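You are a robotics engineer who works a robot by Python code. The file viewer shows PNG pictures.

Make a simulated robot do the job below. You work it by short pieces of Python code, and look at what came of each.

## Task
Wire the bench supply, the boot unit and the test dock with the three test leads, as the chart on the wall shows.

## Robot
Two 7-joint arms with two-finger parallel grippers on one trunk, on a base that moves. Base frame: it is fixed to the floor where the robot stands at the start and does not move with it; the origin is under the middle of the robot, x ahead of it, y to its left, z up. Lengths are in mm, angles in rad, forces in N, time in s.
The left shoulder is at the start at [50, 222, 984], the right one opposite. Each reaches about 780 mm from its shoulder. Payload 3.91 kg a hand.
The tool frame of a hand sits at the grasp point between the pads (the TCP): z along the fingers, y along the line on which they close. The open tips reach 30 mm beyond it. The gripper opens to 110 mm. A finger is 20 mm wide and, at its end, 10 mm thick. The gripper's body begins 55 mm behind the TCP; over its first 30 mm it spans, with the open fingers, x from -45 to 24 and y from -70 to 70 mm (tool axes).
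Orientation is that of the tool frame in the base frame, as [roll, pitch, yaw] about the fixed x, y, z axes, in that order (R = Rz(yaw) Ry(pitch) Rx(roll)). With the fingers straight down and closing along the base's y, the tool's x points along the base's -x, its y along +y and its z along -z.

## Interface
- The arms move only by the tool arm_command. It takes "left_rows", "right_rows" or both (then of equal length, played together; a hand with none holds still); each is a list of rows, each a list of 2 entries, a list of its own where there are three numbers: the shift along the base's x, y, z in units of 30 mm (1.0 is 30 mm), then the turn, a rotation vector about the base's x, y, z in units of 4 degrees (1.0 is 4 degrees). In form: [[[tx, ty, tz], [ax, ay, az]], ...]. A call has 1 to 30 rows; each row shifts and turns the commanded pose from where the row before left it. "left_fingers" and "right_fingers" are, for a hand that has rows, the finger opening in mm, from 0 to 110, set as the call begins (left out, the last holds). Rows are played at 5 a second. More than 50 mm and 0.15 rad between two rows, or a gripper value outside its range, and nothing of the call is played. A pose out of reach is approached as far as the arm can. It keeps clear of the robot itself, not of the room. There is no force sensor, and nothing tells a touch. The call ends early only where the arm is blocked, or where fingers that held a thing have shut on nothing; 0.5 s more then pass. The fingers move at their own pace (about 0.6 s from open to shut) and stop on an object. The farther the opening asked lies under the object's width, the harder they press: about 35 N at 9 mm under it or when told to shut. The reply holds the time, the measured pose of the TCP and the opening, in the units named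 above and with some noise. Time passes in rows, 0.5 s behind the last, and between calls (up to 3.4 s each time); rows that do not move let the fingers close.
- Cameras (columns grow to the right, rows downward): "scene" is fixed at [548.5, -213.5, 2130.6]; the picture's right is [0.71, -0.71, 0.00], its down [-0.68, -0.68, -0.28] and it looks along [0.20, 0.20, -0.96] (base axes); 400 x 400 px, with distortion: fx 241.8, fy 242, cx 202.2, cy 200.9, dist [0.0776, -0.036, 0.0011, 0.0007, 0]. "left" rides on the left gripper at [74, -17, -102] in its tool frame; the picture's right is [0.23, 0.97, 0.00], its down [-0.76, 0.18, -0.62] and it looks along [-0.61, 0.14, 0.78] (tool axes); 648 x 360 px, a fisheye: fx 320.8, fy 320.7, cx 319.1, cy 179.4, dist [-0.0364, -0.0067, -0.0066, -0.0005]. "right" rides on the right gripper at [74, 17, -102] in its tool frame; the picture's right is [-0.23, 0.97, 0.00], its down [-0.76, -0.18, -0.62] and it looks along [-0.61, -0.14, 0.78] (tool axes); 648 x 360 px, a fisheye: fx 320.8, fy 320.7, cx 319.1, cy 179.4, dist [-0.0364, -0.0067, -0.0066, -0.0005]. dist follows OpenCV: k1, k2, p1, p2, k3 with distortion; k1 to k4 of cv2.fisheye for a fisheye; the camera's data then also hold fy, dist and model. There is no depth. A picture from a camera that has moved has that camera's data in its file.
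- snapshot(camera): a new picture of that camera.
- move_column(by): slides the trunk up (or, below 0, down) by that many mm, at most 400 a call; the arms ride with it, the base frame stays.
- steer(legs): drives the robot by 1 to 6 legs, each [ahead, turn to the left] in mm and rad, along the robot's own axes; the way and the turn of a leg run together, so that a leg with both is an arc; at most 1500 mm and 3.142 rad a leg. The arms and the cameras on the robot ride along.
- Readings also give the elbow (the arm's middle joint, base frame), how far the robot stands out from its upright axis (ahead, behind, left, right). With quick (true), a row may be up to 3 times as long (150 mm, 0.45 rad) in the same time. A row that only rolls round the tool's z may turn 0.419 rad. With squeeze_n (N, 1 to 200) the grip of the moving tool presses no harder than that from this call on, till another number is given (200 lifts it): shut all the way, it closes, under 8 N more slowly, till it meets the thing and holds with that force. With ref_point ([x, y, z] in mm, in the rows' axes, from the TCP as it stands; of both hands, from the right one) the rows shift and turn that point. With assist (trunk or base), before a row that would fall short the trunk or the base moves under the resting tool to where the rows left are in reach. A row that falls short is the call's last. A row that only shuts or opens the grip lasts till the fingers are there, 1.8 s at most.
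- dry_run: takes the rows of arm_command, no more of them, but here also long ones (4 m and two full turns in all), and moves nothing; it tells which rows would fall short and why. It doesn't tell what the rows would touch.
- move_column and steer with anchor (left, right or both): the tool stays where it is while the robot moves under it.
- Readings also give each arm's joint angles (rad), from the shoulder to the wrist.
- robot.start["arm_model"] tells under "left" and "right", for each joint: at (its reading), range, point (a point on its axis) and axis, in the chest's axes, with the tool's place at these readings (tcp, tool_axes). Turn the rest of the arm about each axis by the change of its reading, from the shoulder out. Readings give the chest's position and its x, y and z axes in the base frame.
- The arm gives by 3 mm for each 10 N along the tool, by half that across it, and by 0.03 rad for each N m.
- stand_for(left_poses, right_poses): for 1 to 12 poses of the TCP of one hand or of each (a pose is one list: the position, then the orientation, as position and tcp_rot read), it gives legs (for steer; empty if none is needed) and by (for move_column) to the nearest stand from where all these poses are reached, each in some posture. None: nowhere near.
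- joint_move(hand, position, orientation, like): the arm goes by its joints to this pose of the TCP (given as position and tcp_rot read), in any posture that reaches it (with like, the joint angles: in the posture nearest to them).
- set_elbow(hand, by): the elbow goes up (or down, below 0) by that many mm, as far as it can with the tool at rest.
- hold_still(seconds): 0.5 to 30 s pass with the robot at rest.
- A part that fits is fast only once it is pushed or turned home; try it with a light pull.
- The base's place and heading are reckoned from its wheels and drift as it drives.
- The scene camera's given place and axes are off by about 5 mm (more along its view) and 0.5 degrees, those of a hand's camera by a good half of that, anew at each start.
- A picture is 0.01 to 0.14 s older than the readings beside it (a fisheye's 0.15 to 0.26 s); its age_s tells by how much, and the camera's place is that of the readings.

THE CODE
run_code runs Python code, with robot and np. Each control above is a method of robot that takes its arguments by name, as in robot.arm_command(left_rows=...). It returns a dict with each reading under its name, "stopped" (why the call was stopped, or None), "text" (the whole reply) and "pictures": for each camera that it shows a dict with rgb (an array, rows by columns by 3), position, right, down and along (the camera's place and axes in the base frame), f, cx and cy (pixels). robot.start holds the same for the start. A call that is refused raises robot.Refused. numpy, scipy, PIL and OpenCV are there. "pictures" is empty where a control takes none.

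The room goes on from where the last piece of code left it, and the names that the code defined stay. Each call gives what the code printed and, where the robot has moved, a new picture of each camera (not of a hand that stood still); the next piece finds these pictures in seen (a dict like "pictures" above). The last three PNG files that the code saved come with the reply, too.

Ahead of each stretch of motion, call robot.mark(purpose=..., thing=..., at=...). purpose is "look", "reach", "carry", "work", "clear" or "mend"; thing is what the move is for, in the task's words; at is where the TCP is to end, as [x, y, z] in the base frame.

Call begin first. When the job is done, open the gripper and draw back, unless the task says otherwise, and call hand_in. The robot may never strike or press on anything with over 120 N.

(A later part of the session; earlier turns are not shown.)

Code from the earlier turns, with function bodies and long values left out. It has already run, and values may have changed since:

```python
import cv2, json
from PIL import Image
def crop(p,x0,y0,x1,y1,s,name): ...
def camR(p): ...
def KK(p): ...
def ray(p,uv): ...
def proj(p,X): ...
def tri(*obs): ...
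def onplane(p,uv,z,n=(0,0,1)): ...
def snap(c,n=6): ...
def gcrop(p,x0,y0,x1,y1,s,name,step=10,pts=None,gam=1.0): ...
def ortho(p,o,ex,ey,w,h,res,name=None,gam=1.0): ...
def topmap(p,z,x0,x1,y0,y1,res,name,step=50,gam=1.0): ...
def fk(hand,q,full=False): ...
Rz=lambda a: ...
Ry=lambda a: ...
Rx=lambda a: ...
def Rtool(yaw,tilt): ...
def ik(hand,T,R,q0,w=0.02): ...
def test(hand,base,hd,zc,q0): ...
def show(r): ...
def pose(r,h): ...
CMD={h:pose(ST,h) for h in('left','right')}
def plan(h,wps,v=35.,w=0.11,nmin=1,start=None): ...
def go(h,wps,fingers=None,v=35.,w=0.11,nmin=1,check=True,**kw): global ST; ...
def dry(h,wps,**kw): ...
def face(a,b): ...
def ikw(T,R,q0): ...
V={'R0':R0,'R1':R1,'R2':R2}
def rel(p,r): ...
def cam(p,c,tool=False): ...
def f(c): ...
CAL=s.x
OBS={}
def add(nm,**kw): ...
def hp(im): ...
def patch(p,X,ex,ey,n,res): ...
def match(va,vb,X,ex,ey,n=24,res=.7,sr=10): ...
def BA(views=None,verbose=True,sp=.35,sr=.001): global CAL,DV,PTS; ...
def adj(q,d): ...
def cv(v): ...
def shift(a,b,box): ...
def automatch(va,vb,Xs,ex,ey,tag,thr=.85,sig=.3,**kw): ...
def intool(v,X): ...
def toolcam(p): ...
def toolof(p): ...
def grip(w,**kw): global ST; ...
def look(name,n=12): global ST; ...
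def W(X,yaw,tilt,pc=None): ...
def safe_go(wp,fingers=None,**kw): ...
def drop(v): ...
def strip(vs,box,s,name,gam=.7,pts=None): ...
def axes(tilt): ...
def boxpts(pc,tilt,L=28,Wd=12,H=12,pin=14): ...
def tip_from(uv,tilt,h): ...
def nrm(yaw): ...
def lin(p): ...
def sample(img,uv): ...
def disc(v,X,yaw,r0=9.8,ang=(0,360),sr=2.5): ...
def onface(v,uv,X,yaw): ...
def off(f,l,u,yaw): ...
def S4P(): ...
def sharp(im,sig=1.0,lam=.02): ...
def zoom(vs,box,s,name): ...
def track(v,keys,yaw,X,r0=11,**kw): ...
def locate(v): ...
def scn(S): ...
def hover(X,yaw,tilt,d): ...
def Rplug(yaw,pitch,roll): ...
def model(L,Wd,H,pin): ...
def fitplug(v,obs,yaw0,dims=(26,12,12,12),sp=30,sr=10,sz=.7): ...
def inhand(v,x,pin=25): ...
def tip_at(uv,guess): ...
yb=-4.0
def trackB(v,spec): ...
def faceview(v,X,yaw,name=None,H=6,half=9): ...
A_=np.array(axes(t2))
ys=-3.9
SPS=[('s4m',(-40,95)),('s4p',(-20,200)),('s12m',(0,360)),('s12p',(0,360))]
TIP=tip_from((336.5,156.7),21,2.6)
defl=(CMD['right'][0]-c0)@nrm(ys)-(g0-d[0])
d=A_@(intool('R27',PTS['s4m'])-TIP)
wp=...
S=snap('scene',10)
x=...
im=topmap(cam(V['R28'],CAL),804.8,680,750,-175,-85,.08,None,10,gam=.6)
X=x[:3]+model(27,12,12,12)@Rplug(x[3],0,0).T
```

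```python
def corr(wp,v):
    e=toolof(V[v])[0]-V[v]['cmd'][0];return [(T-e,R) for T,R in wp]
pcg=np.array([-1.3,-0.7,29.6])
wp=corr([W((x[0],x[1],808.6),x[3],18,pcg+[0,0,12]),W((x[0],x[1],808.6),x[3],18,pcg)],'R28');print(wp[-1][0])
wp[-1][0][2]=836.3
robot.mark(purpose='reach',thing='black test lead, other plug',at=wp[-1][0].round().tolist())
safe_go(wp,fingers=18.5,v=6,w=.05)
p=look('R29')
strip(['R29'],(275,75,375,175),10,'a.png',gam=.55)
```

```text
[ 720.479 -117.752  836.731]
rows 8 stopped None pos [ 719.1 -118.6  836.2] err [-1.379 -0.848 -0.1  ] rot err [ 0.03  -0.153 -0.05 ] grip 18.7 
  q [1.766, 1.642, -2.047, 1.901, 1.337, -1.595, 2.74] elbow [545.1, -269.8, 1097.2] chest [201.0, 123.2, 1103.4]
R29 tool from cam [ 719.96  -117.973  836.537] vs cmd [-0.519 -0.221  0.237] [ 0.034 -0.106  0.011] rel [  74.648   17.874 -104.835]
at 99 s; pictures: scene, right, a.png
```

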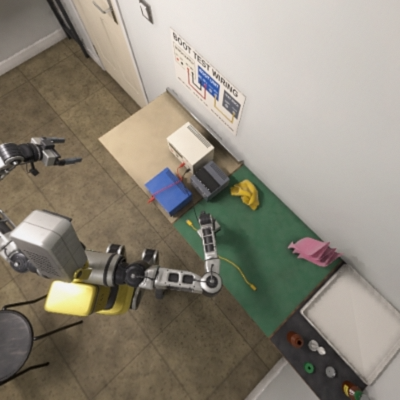

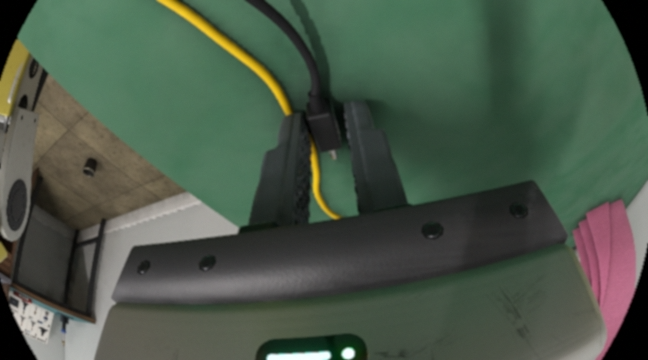

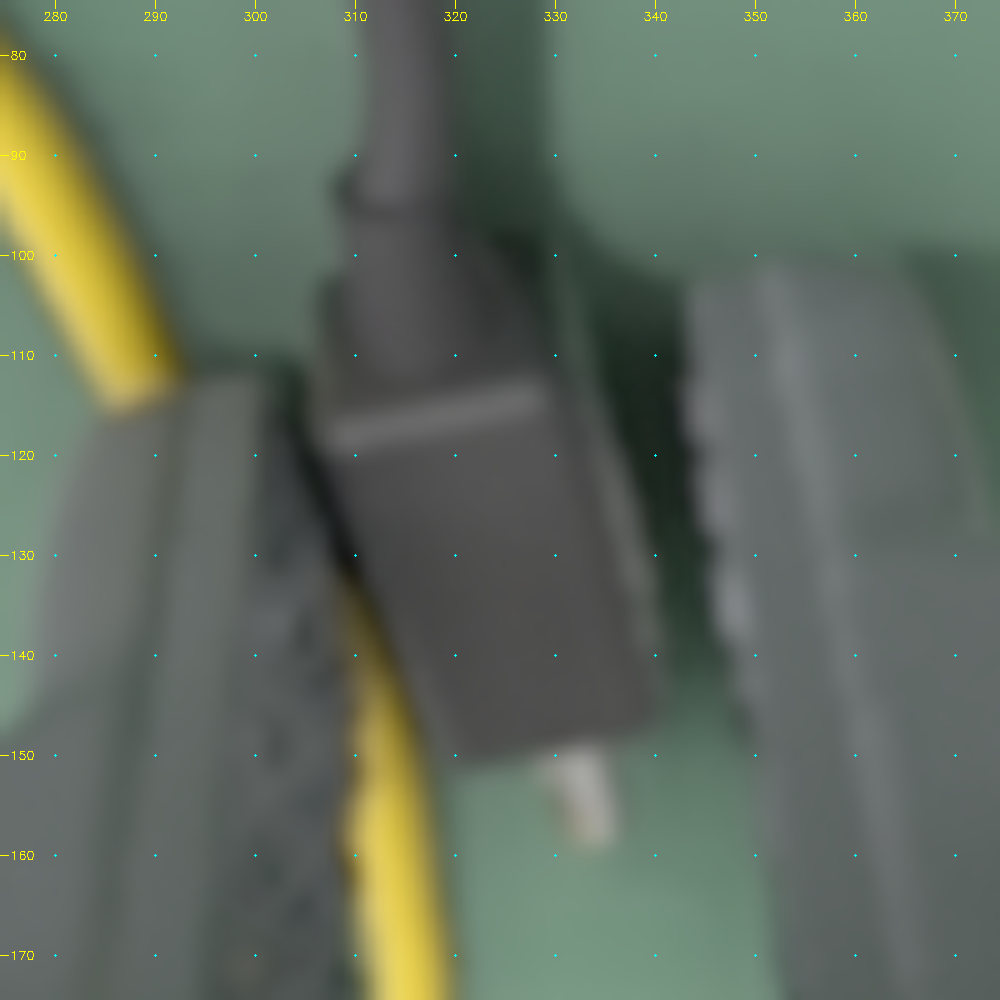

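```python
grip(0)
t2=18.3;pc2=np.array([-2.5,0,31.5])
wp=[W((722,-105,870),-100,t2,pc2)]
robot.mark(purpose='carry',thing='black test lead to boot unit IN-',at=wp[-1][0].round().tolist())
safe_go(wp,v=20)
p=look('R30')
zoom(['R29','R30'],(295,90,355,170),6,'a.png')
```

```text
grip 10.7 None [718.7, -118.7, 836.0]
rows 6 stopped None pos [723.8 -94.5 900.6] err [-0.33  -1.578  1.478] rot err [-0.028  0.038 -0.198] grip 10.7 
  q [1.831, 1.606, -1.908, 1.943, 1.405, -1.794, 2.709] elbow [555.6, -262.2, 1100.9] chest [201.0, 123.1, 1103.4]
R30 tool from cam [724.069 -93.574 899.817] vs cmd [-0.061 -0.652  0.695] [-0.006  0.172 -0.113] rel [  74.414   17.12  -102.138]
at 102 s; pictures: scene, right, a.png
```

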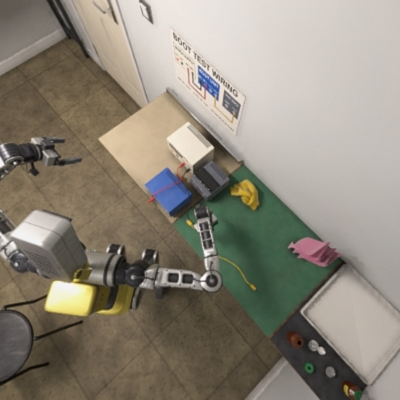

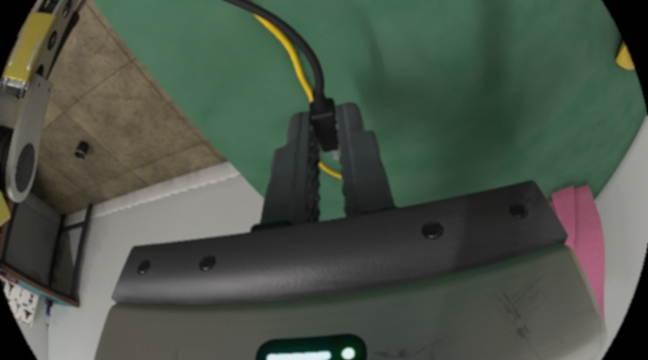

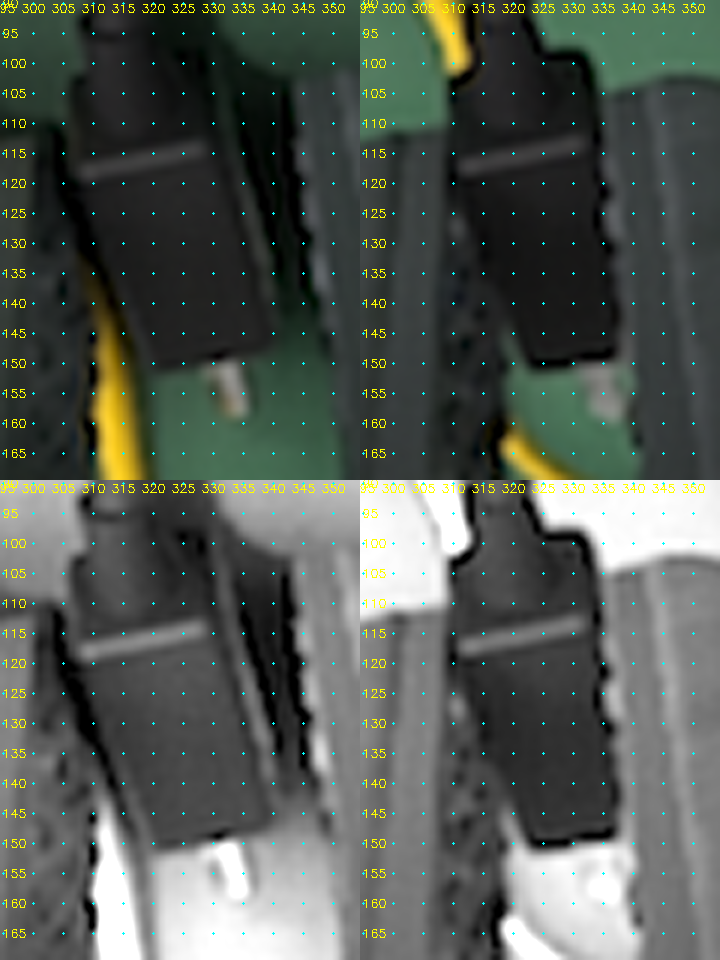

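```python
t2=18.5;A_=np.array(axes(t2));TIP=tip_from((336.2,158.3),t2,1.4);print(TIP)
wp=[W((735,0,970),-78,13,pc2),W((710,150,1020),-45,15,pc2),W((655,295,1010),-10,t2,pc2),W((608,330,945),12,t2,pc2)]
robot.mark(purpose='carry',thing='black test lead to boot unit IN-',at=wp[-1][0].round().tolist())
safe_go(wp,v=28)
p=look('R31')
gcrop(p,130,0,430,230,4,'a.png',gam=.6,step=20)
S=snap('scene',10);topmap(scn(S),900,520,960,50,450,.5,'c.png');
```

```text
[-27.754  -0.586  41.156]
rows 22 stopped None pos [593.9 326.3 975.4] err [-2.004 -1.129  1.321] rot err [0.168 0.146 0.131] grip 10.7 
  q [1.855, 0.419, -1.717, 1.871, 1.501, -1.555, 1.859] elbow [651.6, 49.8, 1179.3] chest [201.0, 123.1, 1103.1]
R31 tool from cam [594.941 327.144 974.781] vs cmd [-0.963 -0.285  0.702] [0.062 0.136 0.115] rel [  73.008   18.351 -101.666]
at 107 s; pictures: scene, right, a.png, c.png
```

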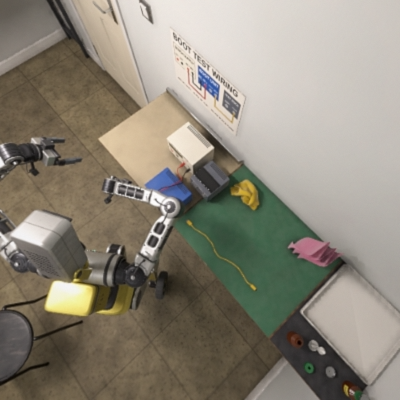

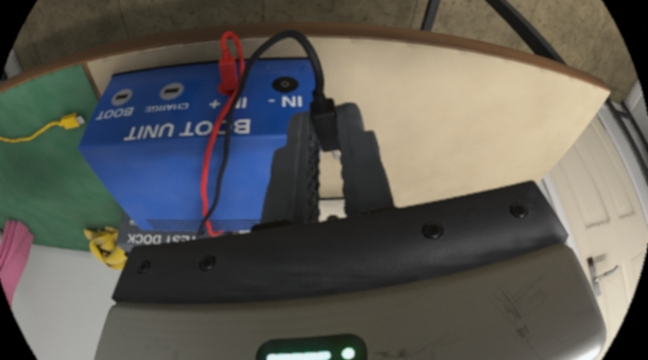

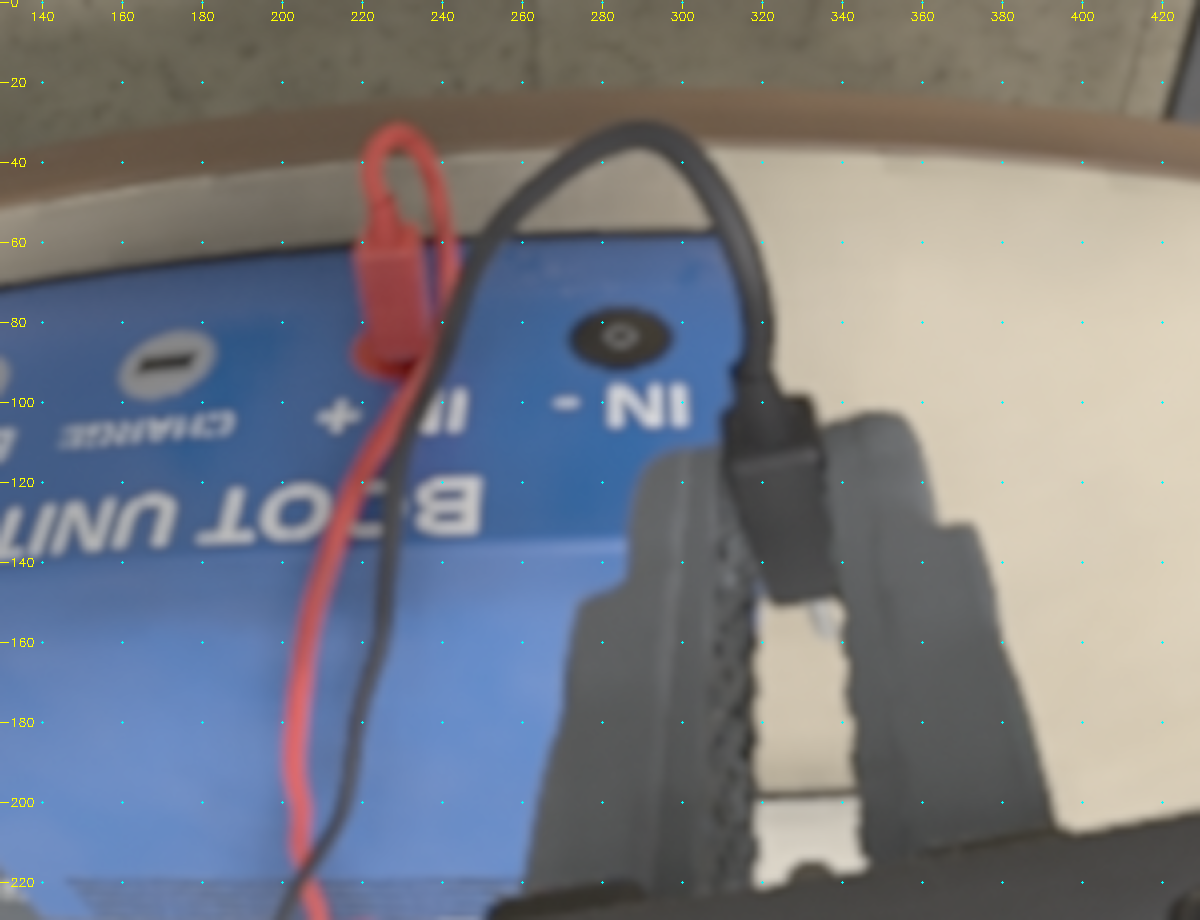

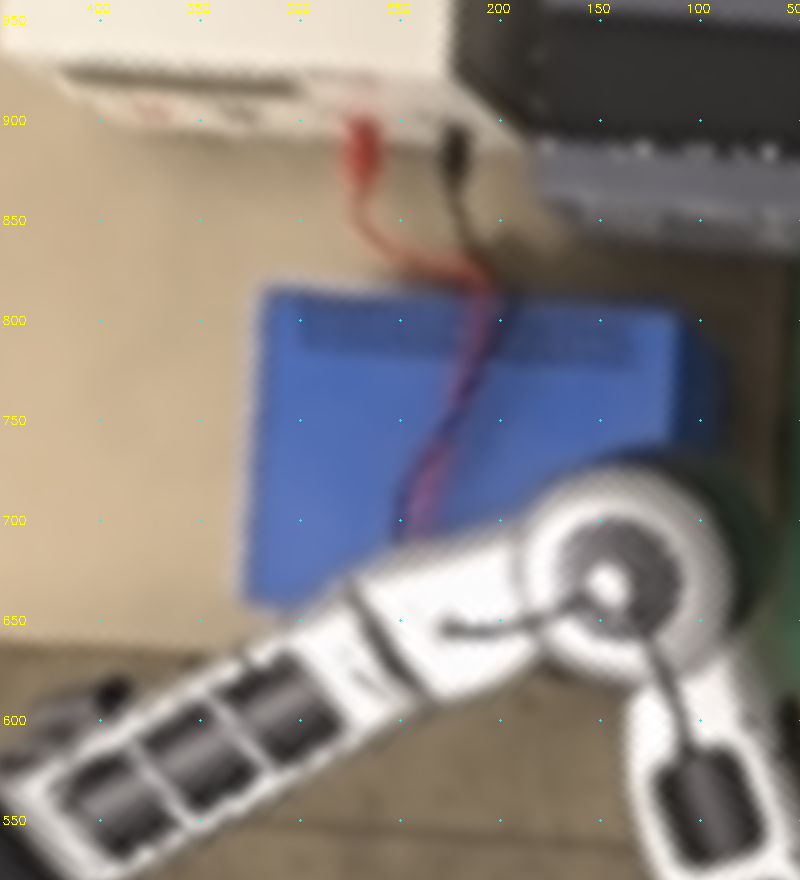

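```python
sk=PTS['bINm']
wp=[W(sk-nrm(yb)*24+[0,18,40],6,t2,TIP),W(sk-nrm(yb)*17+[0,3,4],yb,t2,TIP),W(sk-nrm(yb)*8,yb,t2,TIP)]
robot.mark(purpose='carry',thing='black test lead to boot unit IN-',at=wp[-1][0].round().tolist())
safe_go(wp,v=16)
p=look('R32')
SPB=[('bBOOT',(0,360)),('bCH',(0,360)),('bINm',(-40,95))]
trackB('R32',SPB);d=A_@(intool('R32',PTS['bINm'])-TIP);print(d,proj(cv('R32'),PTS['bINm']))
zoom(['R31','R32'],(315,135,355,185),10,'b.png')
```

```text
rows 9 stopped None pos [612.1 303.7 873.3] err [-2.286 -3.085  0.867] rot err [-0.145 -0.054  0.137] grip 10.7 
  q [1.684, 0.426, -1.873, 1.85, 1.325, -1.471, 2.152] elbow [658.3, 50.3, 1127.9] chest [201.0, 123.0, 1103.0]
R32 tool from cam [613.084 305.594 873.082] vs cmd [-1.302 -1.191  0.649] [-0.268 -0.086  0.259] rel [  72.985   19.516 -101.991]
R32 DV [ 0.696 -0.975 -1.071] [ 0.089 -0.005 -0.064] res 1.6
R32 DV [ 0.022 -0.477 -0.882] [ 0.028 -0.    -0.004] res 0.5
[9.115 1.631 0.16 ] [341.739 167.166]
at 110 s; pictures: scene, right, b.png
```

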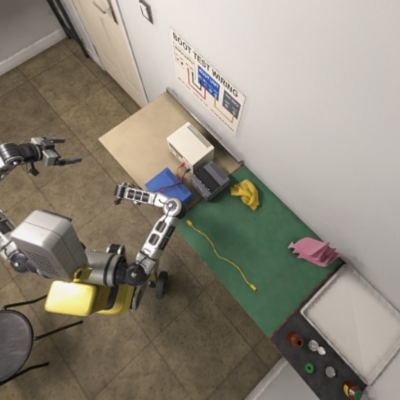

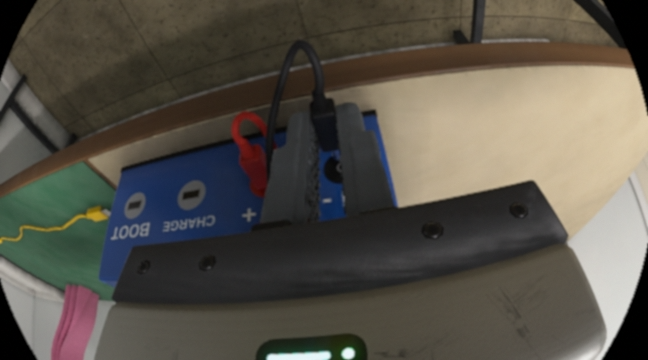

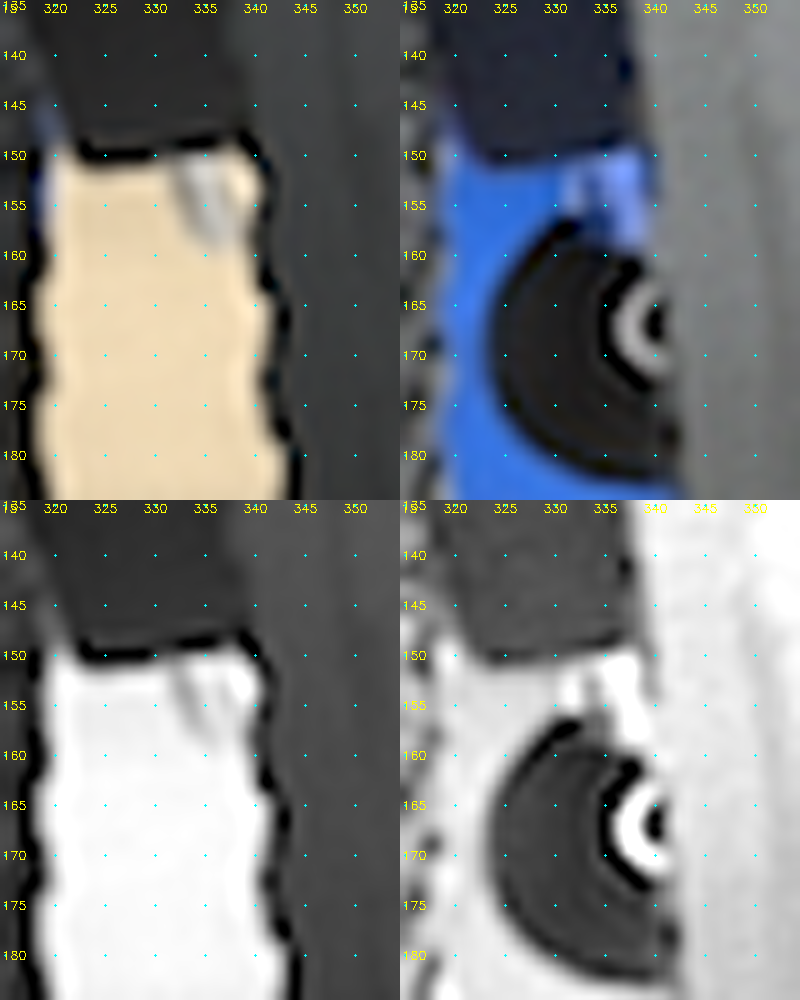

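```python
robot.mark(purpose='work',thing='black test lead into boot unit IN-',at=off(d[0]+13,d[1],d[2],yb)[0].round().tolist())
g0=d[0];c0=CMD['right'][0].copy()
go('right',[off(5.5,1.0,-.1,yb),off(13.6,1.0,-.2,yb)],v=3.5)
p=look('R33');SPB=[('bBOOT',(0,360)),('bCH',(0,360)),('bINm',(30,110))];trackB('R33',SPB);print(A_@(intool('R33',PTS['bINm'])-TIP),proj(cv('R33'),PTS['bINm']))
zoom(['R32','R33'],(315,135,355,185),10,'b.png')
```

```text
rows 6 stopped None pos [625.9 304.5 872.2] err [-2.123 -2.334 -0.033] rot err [-0.354  0.075  0.065] grip 10.7 
  q [1.681, 0.44, -1.871, 1.817, 1.326, -1.464, 2.108] elbow [662.2, 49.8, 1129.8] chest [200.7, 122.9, 1103.0]
R33 tool from cam [626.737 305.953 872.331] vs cmd [-1.285 -0.881  0.098] [-0.347  0.074  0.148] rel [  73.08    18.872 -103.465]
R33 DV [ 2.31  -1.813  0.335] [ 0.604 -0.048 -0.515] res 12.6
R33 DV [-0.074 -0.282  0.305] [ 0.229 -0.017 -0.162] res 4.4
[-4.262  0.313 -0.12 ] [335.384 153.482]
at 112 s; pictures: scene, right, b.png
```

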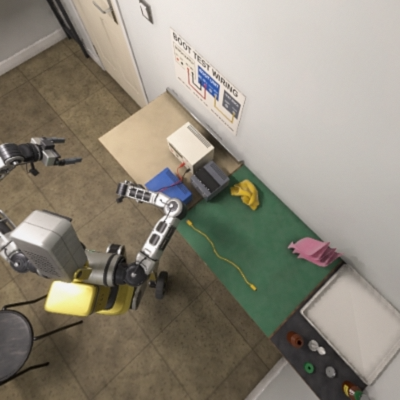

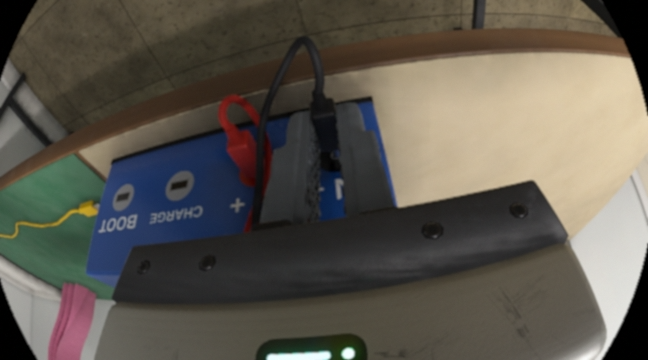

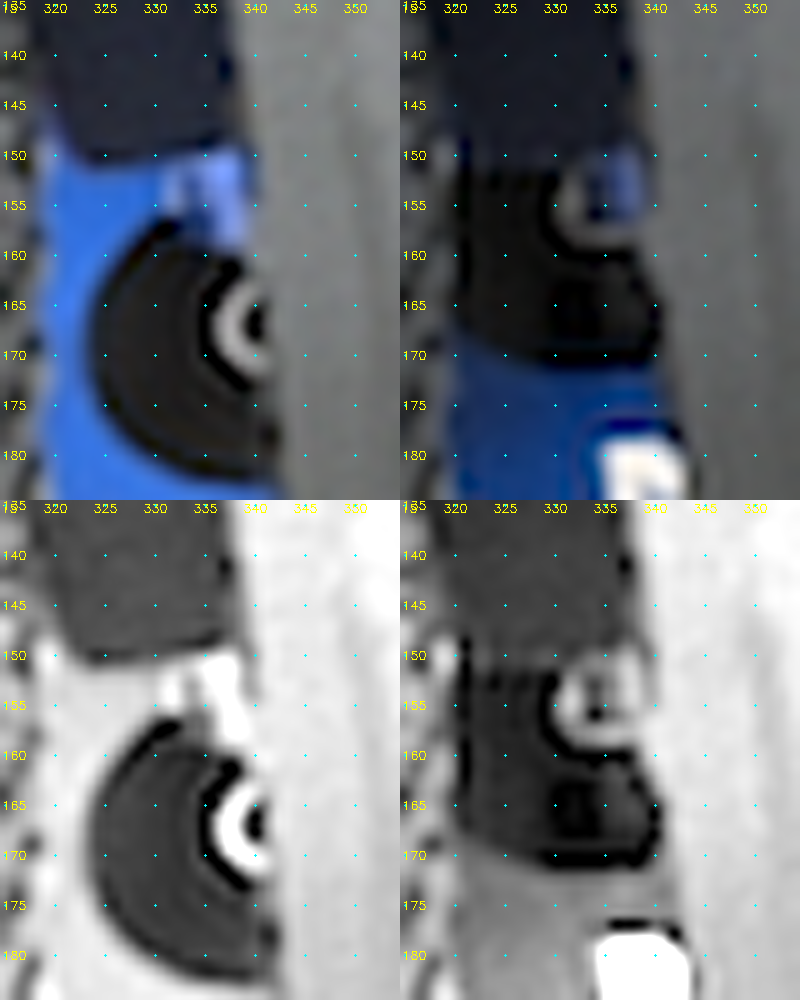

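```python
OBS['bINm'].pop('R33');SPB=SPB[:2];trackB('R33',SPB);print(A_@(intool('R33',PTS['bINm'])-TIP),proj(cv('R33'),PTS['bINm']))
go('right',[off(13.6,0,0,yb)],v=3)
p=look('R34');trackB('R34',SPB);d=A_@(intool('R34',PTS['bINm'])-TIP);defl=(CMD['right'][0]-c0)@nrm(yb)-(g0-d[0]);print(d,'deflection',defl)
Image.fromarray(np.hstack([faceview('R26',PTS['s4m'],ys),faceview('R34',PTS['bINm'],yb),faceview('R34',PTS['bINp'],yb)])).save('a.png')
gcrop(p,190,70,380,200,6,'b.png',gam=.6)
```

```text
R33 DV [-0.258 -0.639 -0.636] [-0.     0.002  0.001] res 0.2
R33 DV [-0.133 -0.726 -0.737] [0.001 0.002 0.001] res 0.2
[-4.269  0.788  0.875] [336.43  154.761]
rows 7 stopped None pos [635.8 304.  873. ] err [-5.789 -1.885  0.767] rot err [-0.096  0.689  0.482] grip 10.7 
  q [1.679, 0.461, -1.868, 1.794, 1.33, -1.45, 2.059] elbow [662.7, 40.9, 1128.4] chest [200.3, 123.8, 1103.5]
R34 tool from cam [638.213 305.293 872.678] vs cmd [-3.377 -0.592  0.445] [-0.219  0.656  0.527] rel [  73.468   19.418 -103.182]
R34 DV [-1.399 -0.918 -0.558] [-0.004  0.003 -0.001] res 0.5
R34 DV [-1.253 -1.061 -0.673] [-0.003  0.003 -0.001] res 0.4
[-14.357   0.888   0.713] deflection 3.7274323457257346
at 114 s; pictures: scene, right, a.png, b.png
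```

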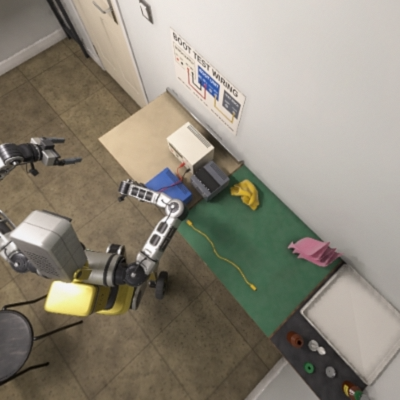

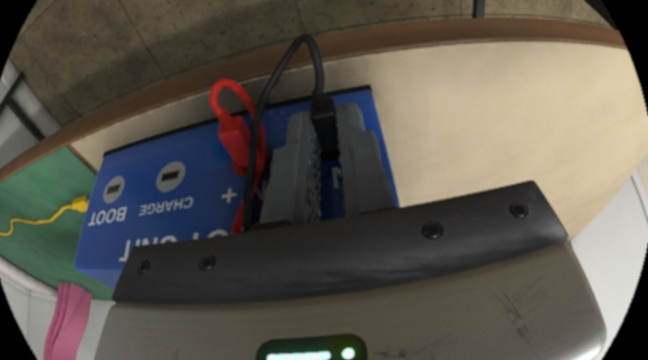

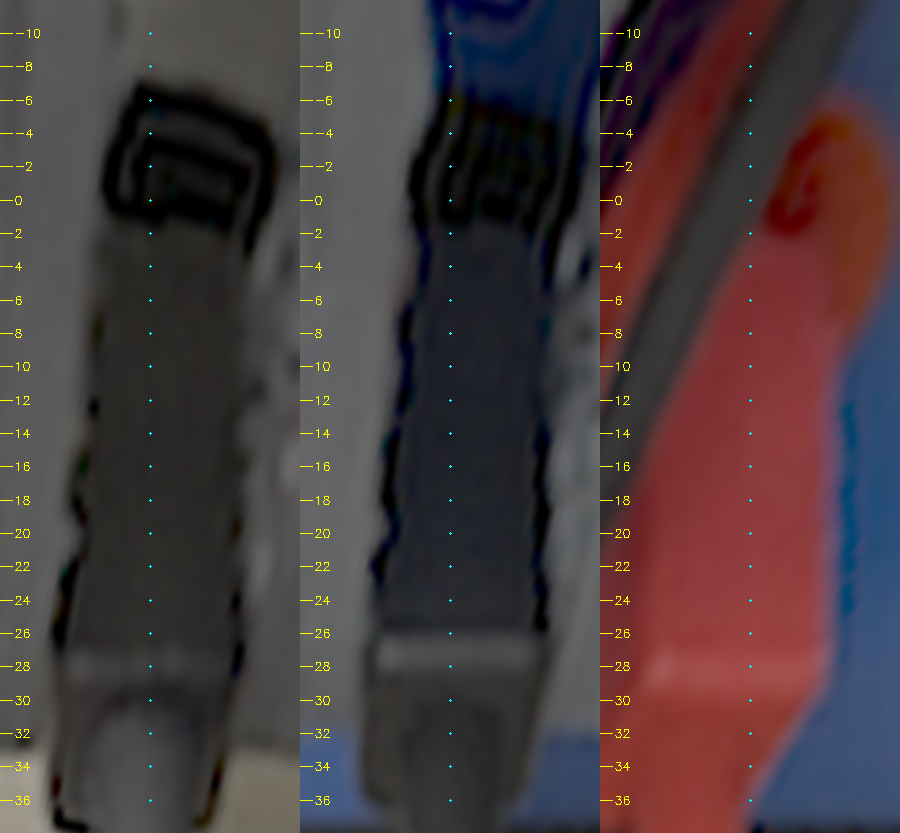

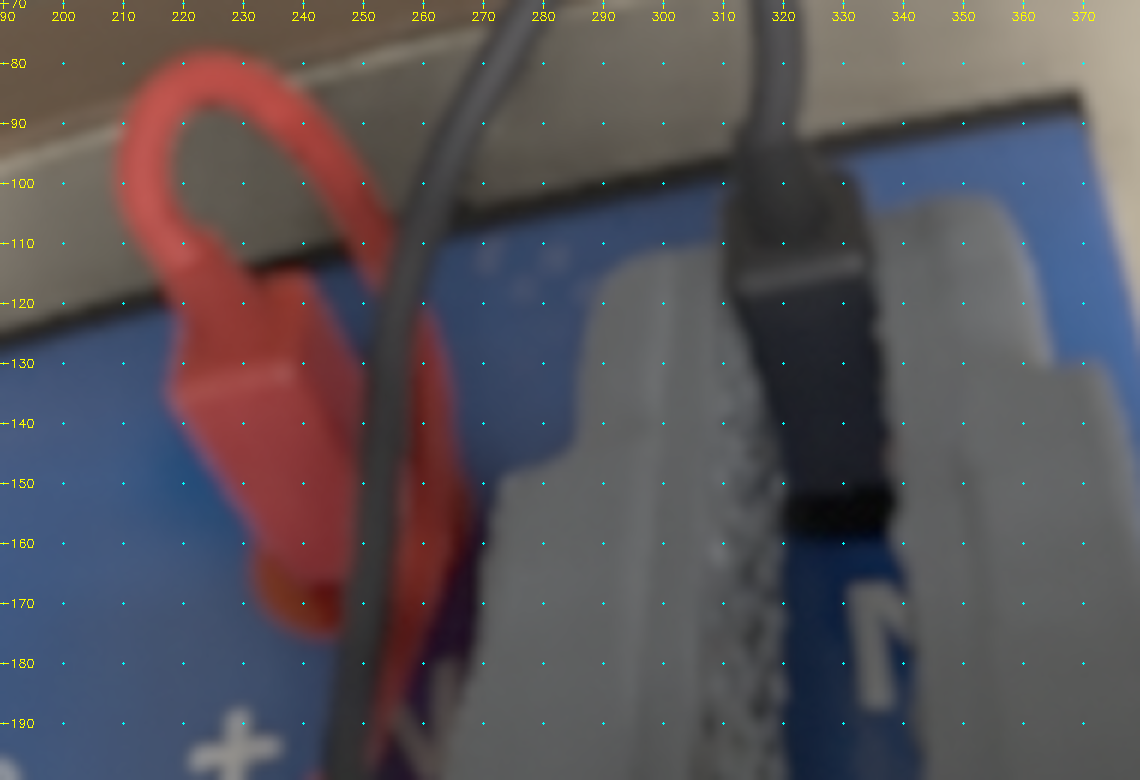

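```python
go('right',[off(-5.3,0,.3,yb)],v=2.5)
p=look('R35');trackB('R35',SPB);print(A_@(intool('R35',PTS['bINm'])-TIP))
def sockview(v,X,yaw,half=14,res=.07,gam=.6):
    q=dict(cv(v));q['rgb']=sharp(q['rgb']);l=nrm(yaw+90)
    im=ortho(q,X+l*half+[0,0,half],-l,(0,0,-1),2*half,2*half,res,gam=gam).copy()
    for a in range(-12,13,2):
        for b in range(-12,13,2): cv2.circle(im,(int((half+a)/res),int((half+b)/res)),1 if a*b==0 else 0,(0,255,255),-1)
    return im
Image.fromarray(np.hstack([sockview('R18',PTS['bBOOT'],yb),sockview('R18',PTS['bCH'],yb),sockview('R6',PTS['dpow'],-5.3),sockview('R6',PTS['ddat'],-5.3)])).save('a.png')
print(PTS['dpow'],PTS['ddat'])
def sh(v): q=dict(cv(v));q['rgb']=sharp(q['rgb']);return q
Image.fromarray(np.hstack([topmap(sh(v),808,676,716,0,60,.15,None,10,gam=.7) for v in('R1','R14','R18','R23')])).save('b.png')
zoom(['R15','R18'],(100,192,145,225),13,'c.png')
```

```text
rows 3 stopped None pos [635.8 304.2 872.6] err [-0.502 -2.055  0.067] rot err [-0.184  0.178  0.119] grip 10.7 
  q [1.679, 0.456, -1.869, 1.799, 1.321, -1.457, 2.075] elbow [660.7, 44.2, 1126.3] chest [200.8, 123.3, 1103.5]
R35 tool from cam [636.033 305.256 872.472] vs cmd [-0.27  -0.999 -0.061] [-0.279  0.008  0.288] rel [  73.111   17.8   -102.274]
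R35 DV [ 0.499 -0.785 -0.774] [ 0.008  0.    -0.003] res 0.3
R35 DV [ 0.589 -0.878 -0.847] [ 0.007  0.    -0.001] res 0.3
[-14.353   0.857   0.807]
[856.826  74.262 843.085] [864.081 145.177 842.153]
at 115 s; pictures: scene, a.png, b.png, c.png
```

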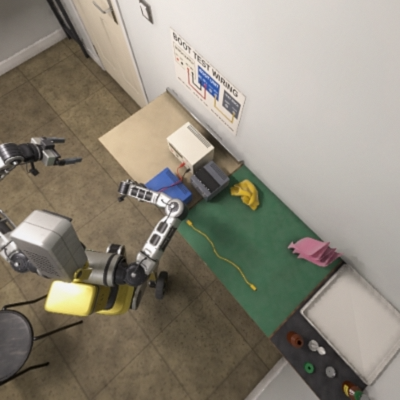

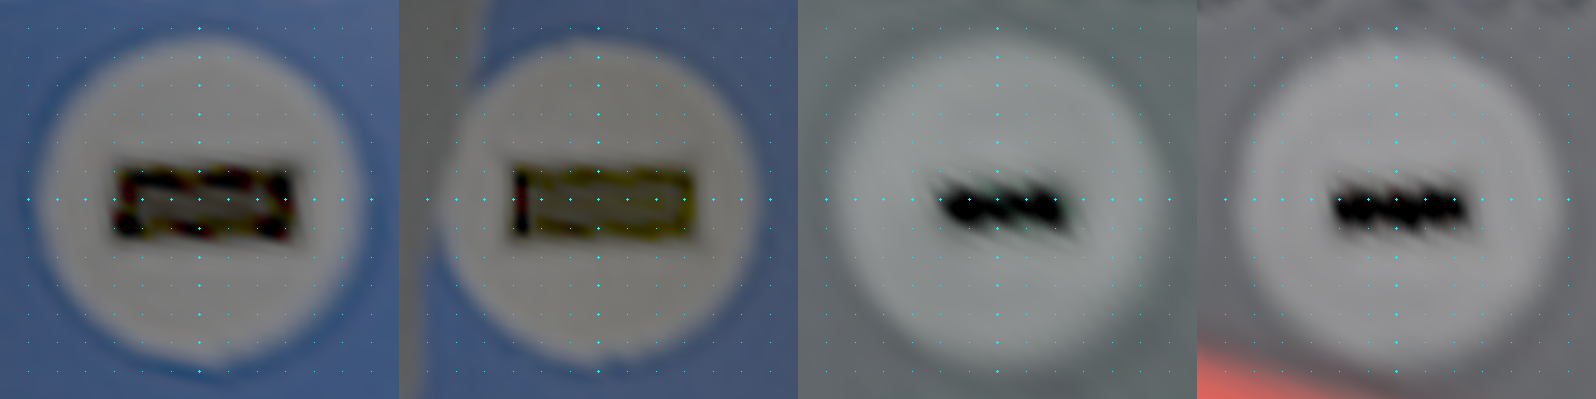

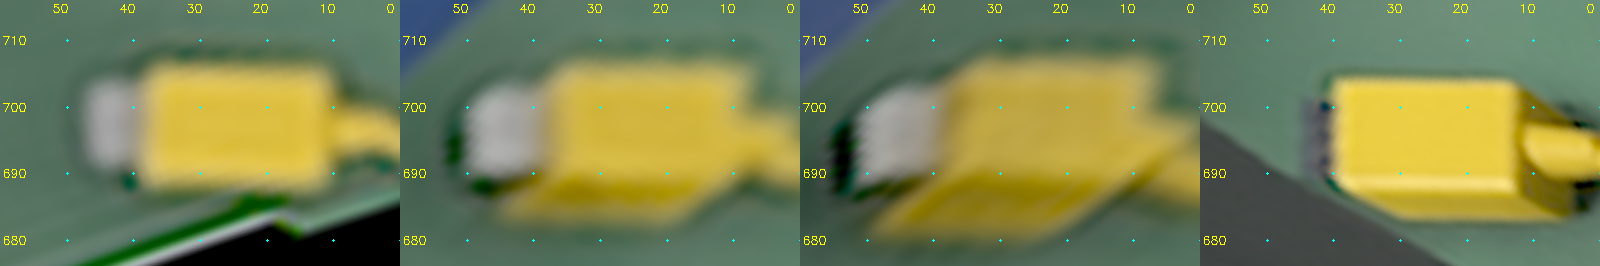

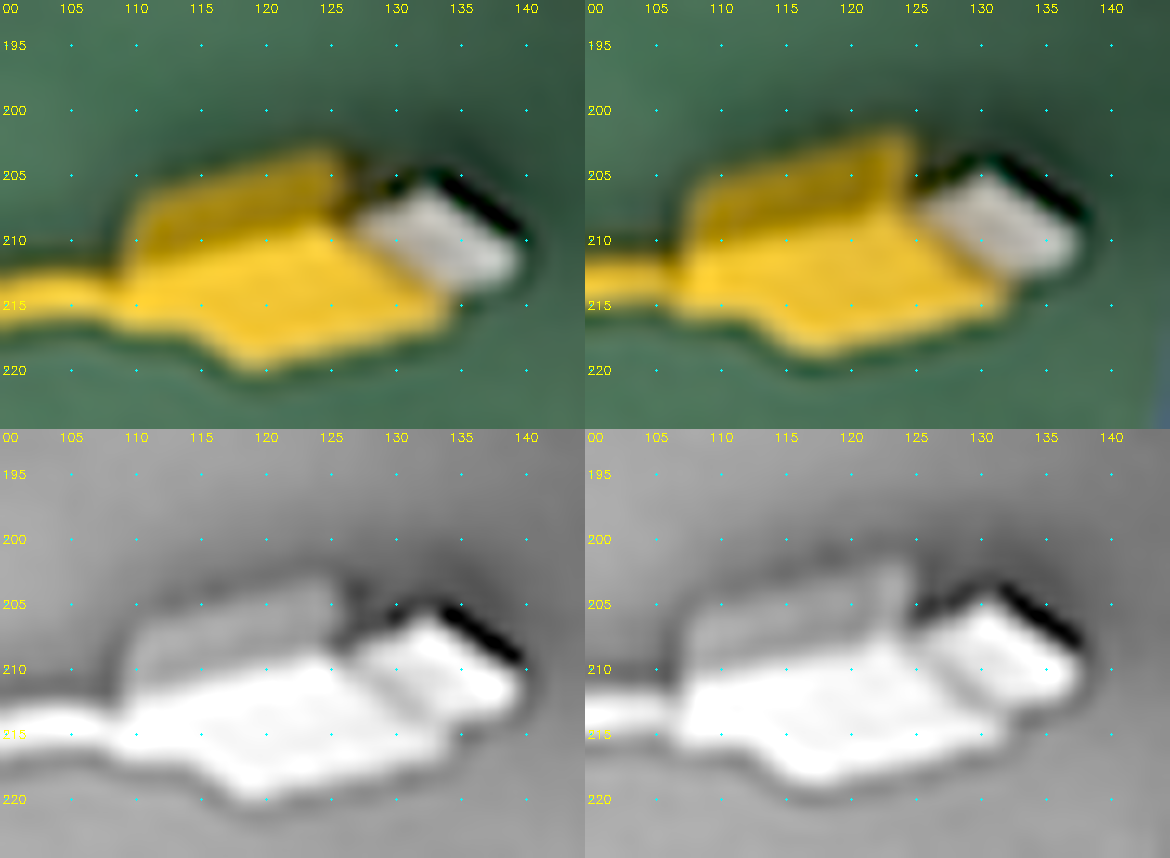

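```python
robot.mark(purpose='clear',thing='black test lead',at=off(-20,10,90,yb)[0].round().tolist())
go('right',[off(.7,0,.2,yb)],fingers=30,nmin=3)
wp=[off(-8,1,28,yb),off(-16,4,95,yb),W((655,200,965),22,16),W((705,70,945),64,16),hover((696,25,807),90,16,80),hover((696,25,807),90,16,28)]
robot.mark(purpose='reach',thing='yellow test lead, wide plug',at=wp[-1][0].round().tolist())
safe_go(wp,v=28)
p=look('R36')
strip(['R36'],(285,60,375,150),11,'a.png',gam=.8)
S=snap('scene',10);topmap(scn(S),850,520,960,50,450,.5,'c.png');
```

```text
rows 3 stopped None pos [634.8 305.8 872.4] err [-2.201 -0.406 -0.333] rot err [-0.249  0.01   0.273] grip 29.8 
  q [1.677, 0.452, -1.869, 1.798, 1.321, -1.457, 2.077] elbow [657.7, 44.4, 1132.2] chest [200.6, 123.3, 1103.6]
rows 23 stopped None pos [694.4   8.  861.7] err [-1.6   -0.327 -0.544] rot err [-0.186 -0.253  0.145] grip 29.8 
  q [1.686, 1.705, -1.883, 2.098, 1.606, -1.169, -0.579] elbow [532.9, -278.6, 1096.3] chest [200.2, 123.9, 1102.7]
R36 tool from cam [694.918   8.007 862.591] vs cmd [-1.082 -0.32   0.346] [-0.1   -0.295  0.152] rel [  72.7     17.089 -104.767]
at 122 s; pictures: scene, right, a.png, c.png
```

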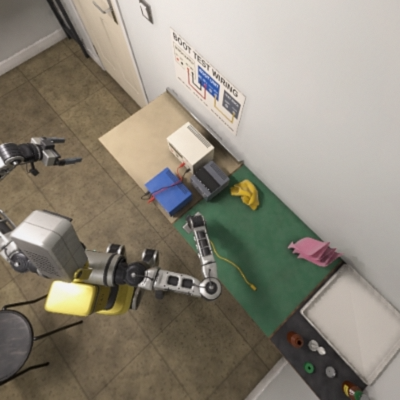

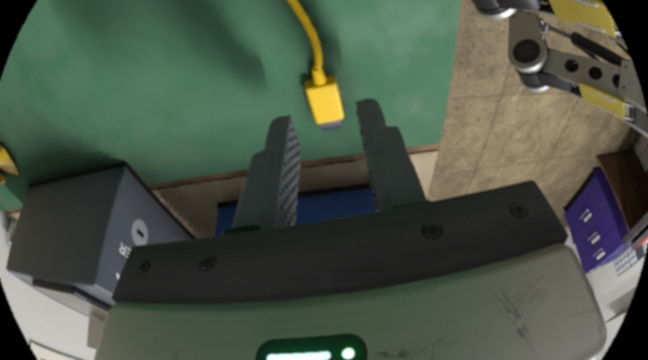

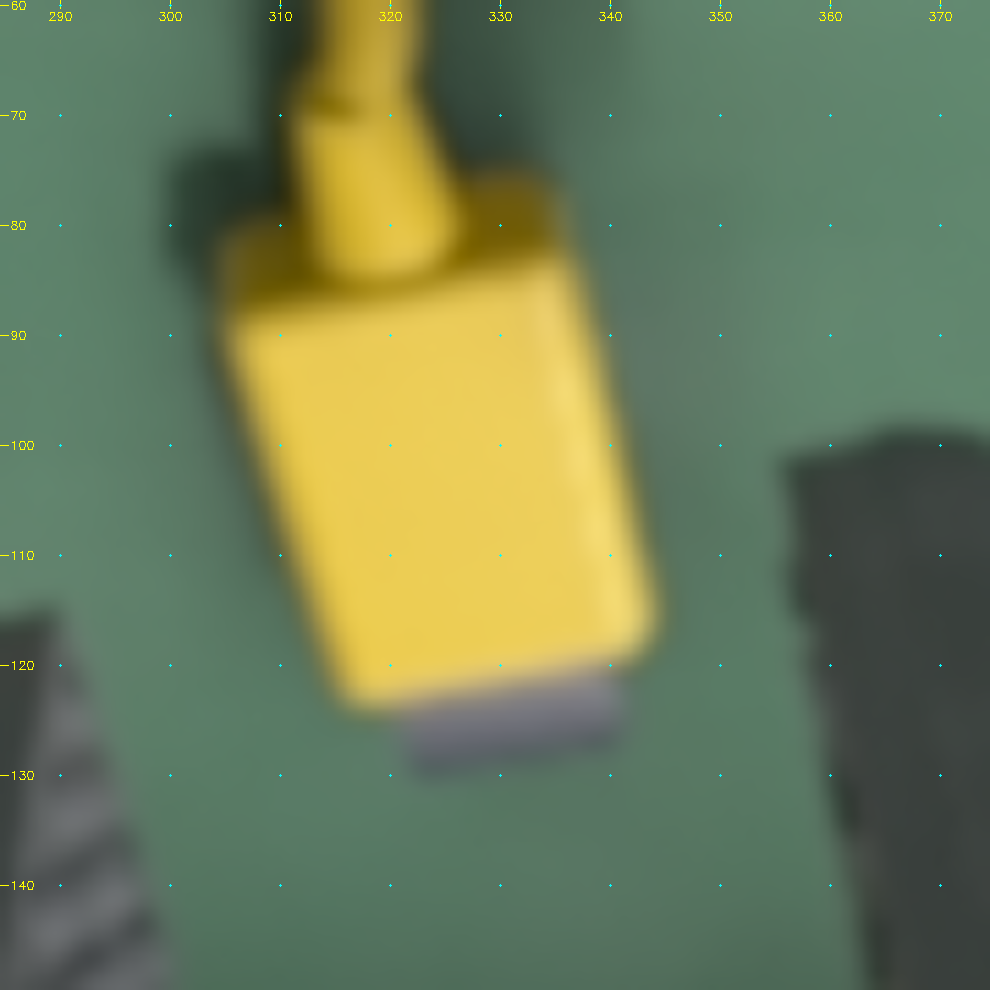

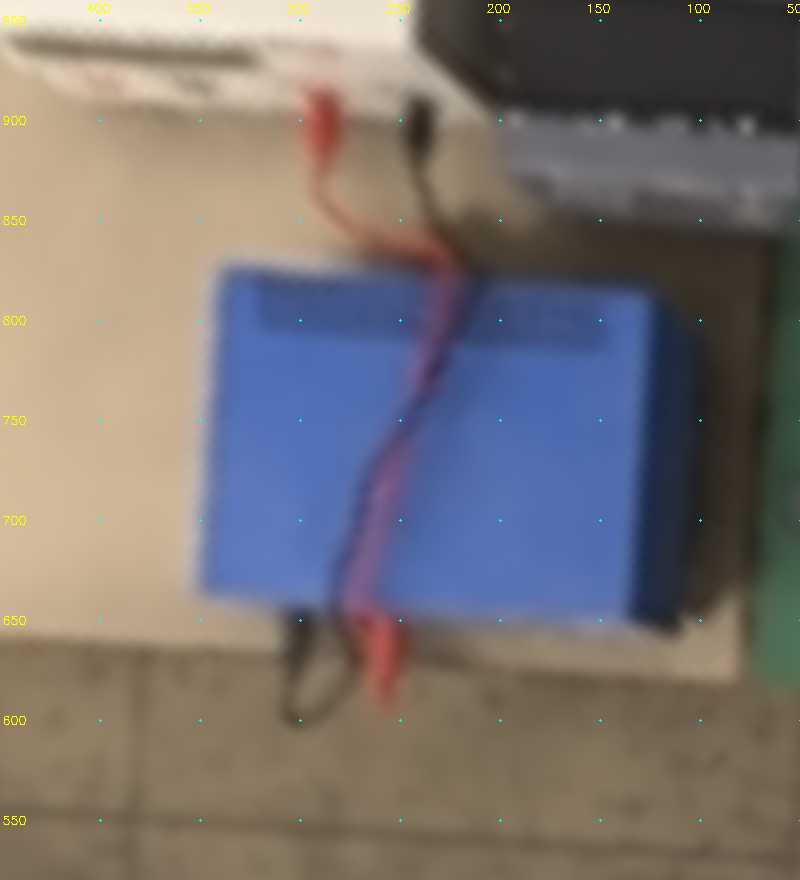

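```python
o36={0:(304.8,88.6),1:(336.3,82.5),2:(345.2,118.6),3:(315.8,125),4:(304,80),5:(334.7,74.3)}
for i in range(4): add('yp%d'%(i+1),R36=o36[i])
add('yp1',R18=(116.7,219.3));add('yp2',R18=(107,211.3,1));add('yp3',R18=(122.7,207.4));add('yp4',R18=(132.5,215.3))
add('ysh1',R36=(321.8,131),R18=(138.2,211.4),R1=(278,19,.7));add('ysh2',R36=(341.7,127.3),R18=(131,204.4),R1=(281.6,11.6,.7))
for k in('yp1','yp2','yp3','yp4','ysh1','ysh2'): print(k,tri(*[(cv(v),o[:2]) for v,o in OBS[k].items()]),tri(*[(cv(v),OBS[k][v][:2]) for v in('R18','R36')])[0])
x=fitplug('R36',o36,90,dims=(27,17,9.5,8),sp=1,sr=1)
```

```text
yp1 (array([704.918,  10.593, 809.721]), array([0.487, 0.688, 0.341, 2.115, 0.21 ])) [704.172  10.593 809.787]
yp2 (array([687.573,  11.846, 809.103]), array([0.433, 0.385, 0.789, 1.419, 0.526])) [687.642  11.807 808.514]
yp3 (array([687.261,  39.403, 809.283]), array([0.116, 0.749, 0.2  , 1.95 , 0.795])) [687.586  39.163 808.628]
yp4 (array([705.124,  38.28 , 809.588]), array([0.951, 0.273, 0.419, 1.389, 0.578])) [704.342  38.186 809.682]
ysh1 (array([703.661,  46.783, 807.068]), array([2.081, 0.345, 0.637])) [702.984  47.282 806.989]
ysh2 (array([690.978,  47.828, 805.78 ]), array([1.215, 0.642, 0.381])) [690.705  48.503 805.681]
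R36 plug [695.529  23.694 806.011] ypr [90.039 -0.055 -0.16 ] res [-0.4  1.1  0.3  0.5 -0.1  0.9  0.2  0.1 -0.1 -0.9  0.1 -1.6 -0.8 -0.  -0.1]
at 122 s; pictures: none, as the robot has not moved
```

```python
wp=corr([(np.array([696,18.2,832.9]),Rtool(90,12))],'R36');print(wp[0][0])
robot.mark(purpose='reach',thing='yellow test lead, wide plug',at=wp[-1][0].round().tolist())
safe_go(wp,v=7)
p=look('R37')
strip(['R37'],(255,70,385,180),8,'a.png',gam=.6)
```

```text
[697.082  18.52  832.554]
rows 7 stopped None pos [694.7  17.4 833.4] err [-2.382 -1.12   0.846] rot err [ 0.147 -0.369  0.024] grip 29.8 
  q [1.625, 1.609, -1.925, 2.07, 1.52, -1.121, -0.492] elbow [551.9, -263.1, 1095.6] chest [199.9, 123.8, 1102.7]
R37 tool from cam [696.053  18.018 833.233] vs cmd [-1.03  -0.502  0.68 ] [ 0.038 -0.241  0.035] rel [  72.004   14.89  -103.451]
at 124 s; pictures: scene, right, a.png
```

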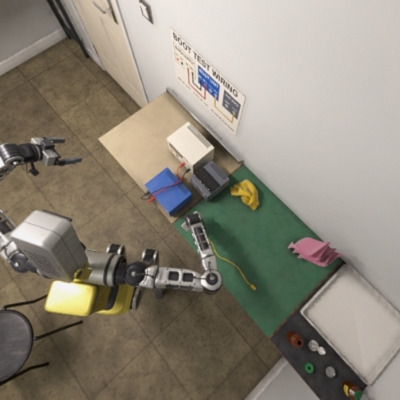

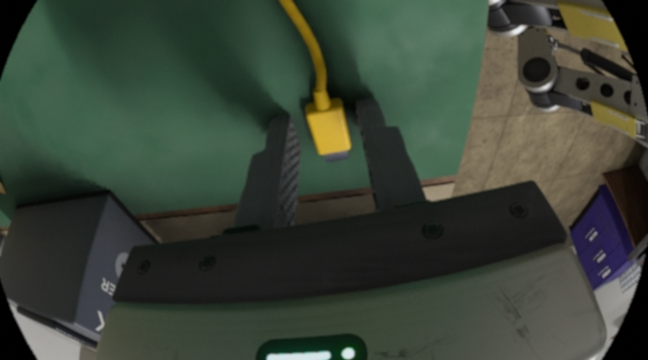

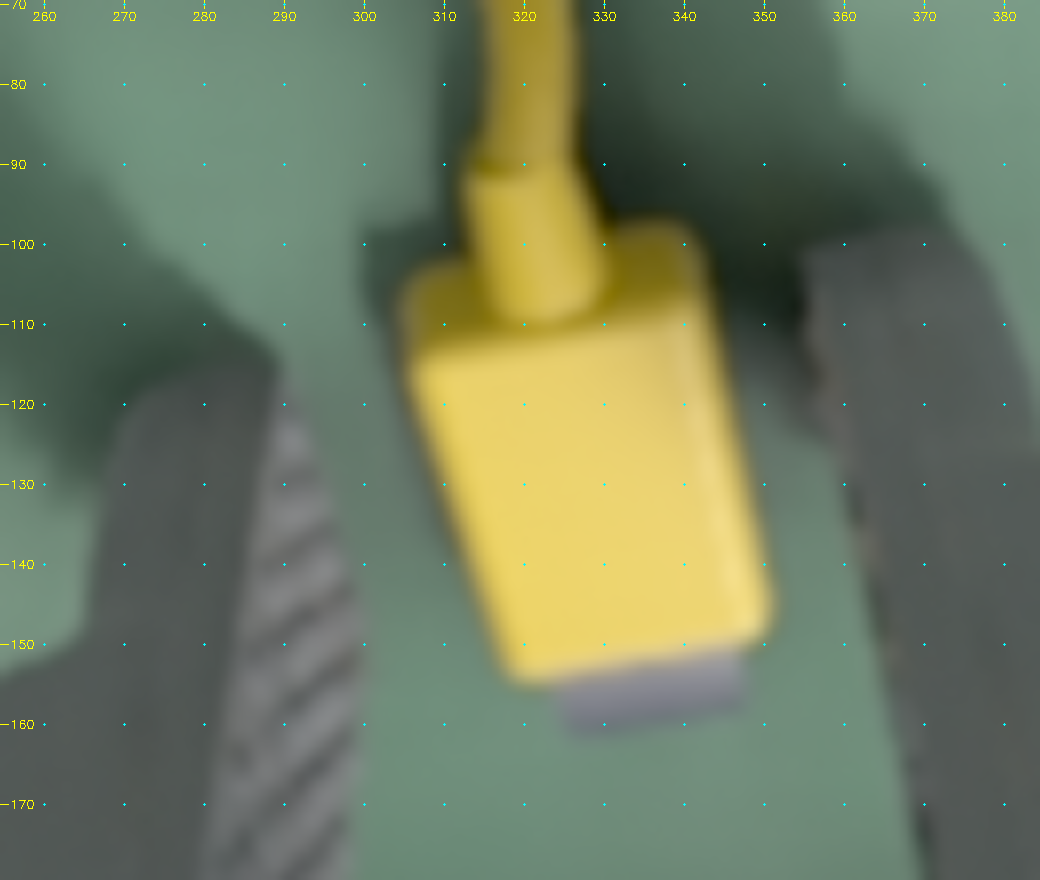

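```python
grip(0)
p=look('R38')
zoom(['R37','R38'],(298,90,358,170),6,'a.png')
o37={0:(305.2,114.6),1:(342.7,107),2:(352,149),3:(318,156.3),4:(303.8,103.5),5:(340.8,96)}
for i in range(4): add('yp%d'%(i+1),R37=o37[i])
add('ysh1',R37=(325.2,162.6));add('ysh2',R37=(348.3,157.8))
for k in('yp1','yp2','yp3','yp4','ysh1','ysh2'): PTS[k]=tri(*[(cv(v),o[:2]) for v,o in OBS[k].items()])[0]
locate('R37')
t2=12;a_,l_,u_=axes(t2)
for k in('yp1','yp2','yp3','yp4','ysh1','ysh2'): X=intool('R37',PTS[k]);print(k,PTS[k],X,(X-[10,0,30])@u_)
for h in(4,5,6,7):
    a,b=tip_from((325.2,162.6),12,h),tip_from((348.3,157.8),12,h);print(h,(a+b)/2,np.linalg.norm(a-b))
```

```text
grip 16.0 None [694.2, 17.4, 833.4]
R38 tool from cam [695.713  18.015 833.262] vs cmd [-1.369 -0.505  0.709] [ 0.003 -0.07   0.008] rel [  72.095   14.82  -103.52 ]
R37 DV [ 0.677 -1.168  1.592] [-0.009  0.014 -0.024] res 1.7
yp1 [704.567  10.796 809.653] [11.151 -7.718 23.375] 6.241238551612515
yp2 [687.397  11.849 809.013] [10.238  9.454 24.154] 5.668270728815622
yp3 [687.178  39.301 809.114] [-16.633   9.667  29.775] 5.756930092730123
yp4 [704.863  38.425 809.536] [-15.846  -8.018  29.249] 6.108616858709852
ysh1 [703.182  46.862 807.079] [-23.587  -6.329  33.404] 3.6539732134114837
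ysh2 [690.636  47.846 805.77 ] [-24.289   6.221  34.841] 2.394339289018625
4 [-23.358   0.22   33.001] 12.428505960365248
5 [-22.515   0.336  31.8  ] 12.319598184876213
6 [-21.672   0.451  30.598] 12.210690409387178
7 [-20.829   0.566  29.397] 12.101782633898141
at 125 s; pictures: scene, right, a.png
```

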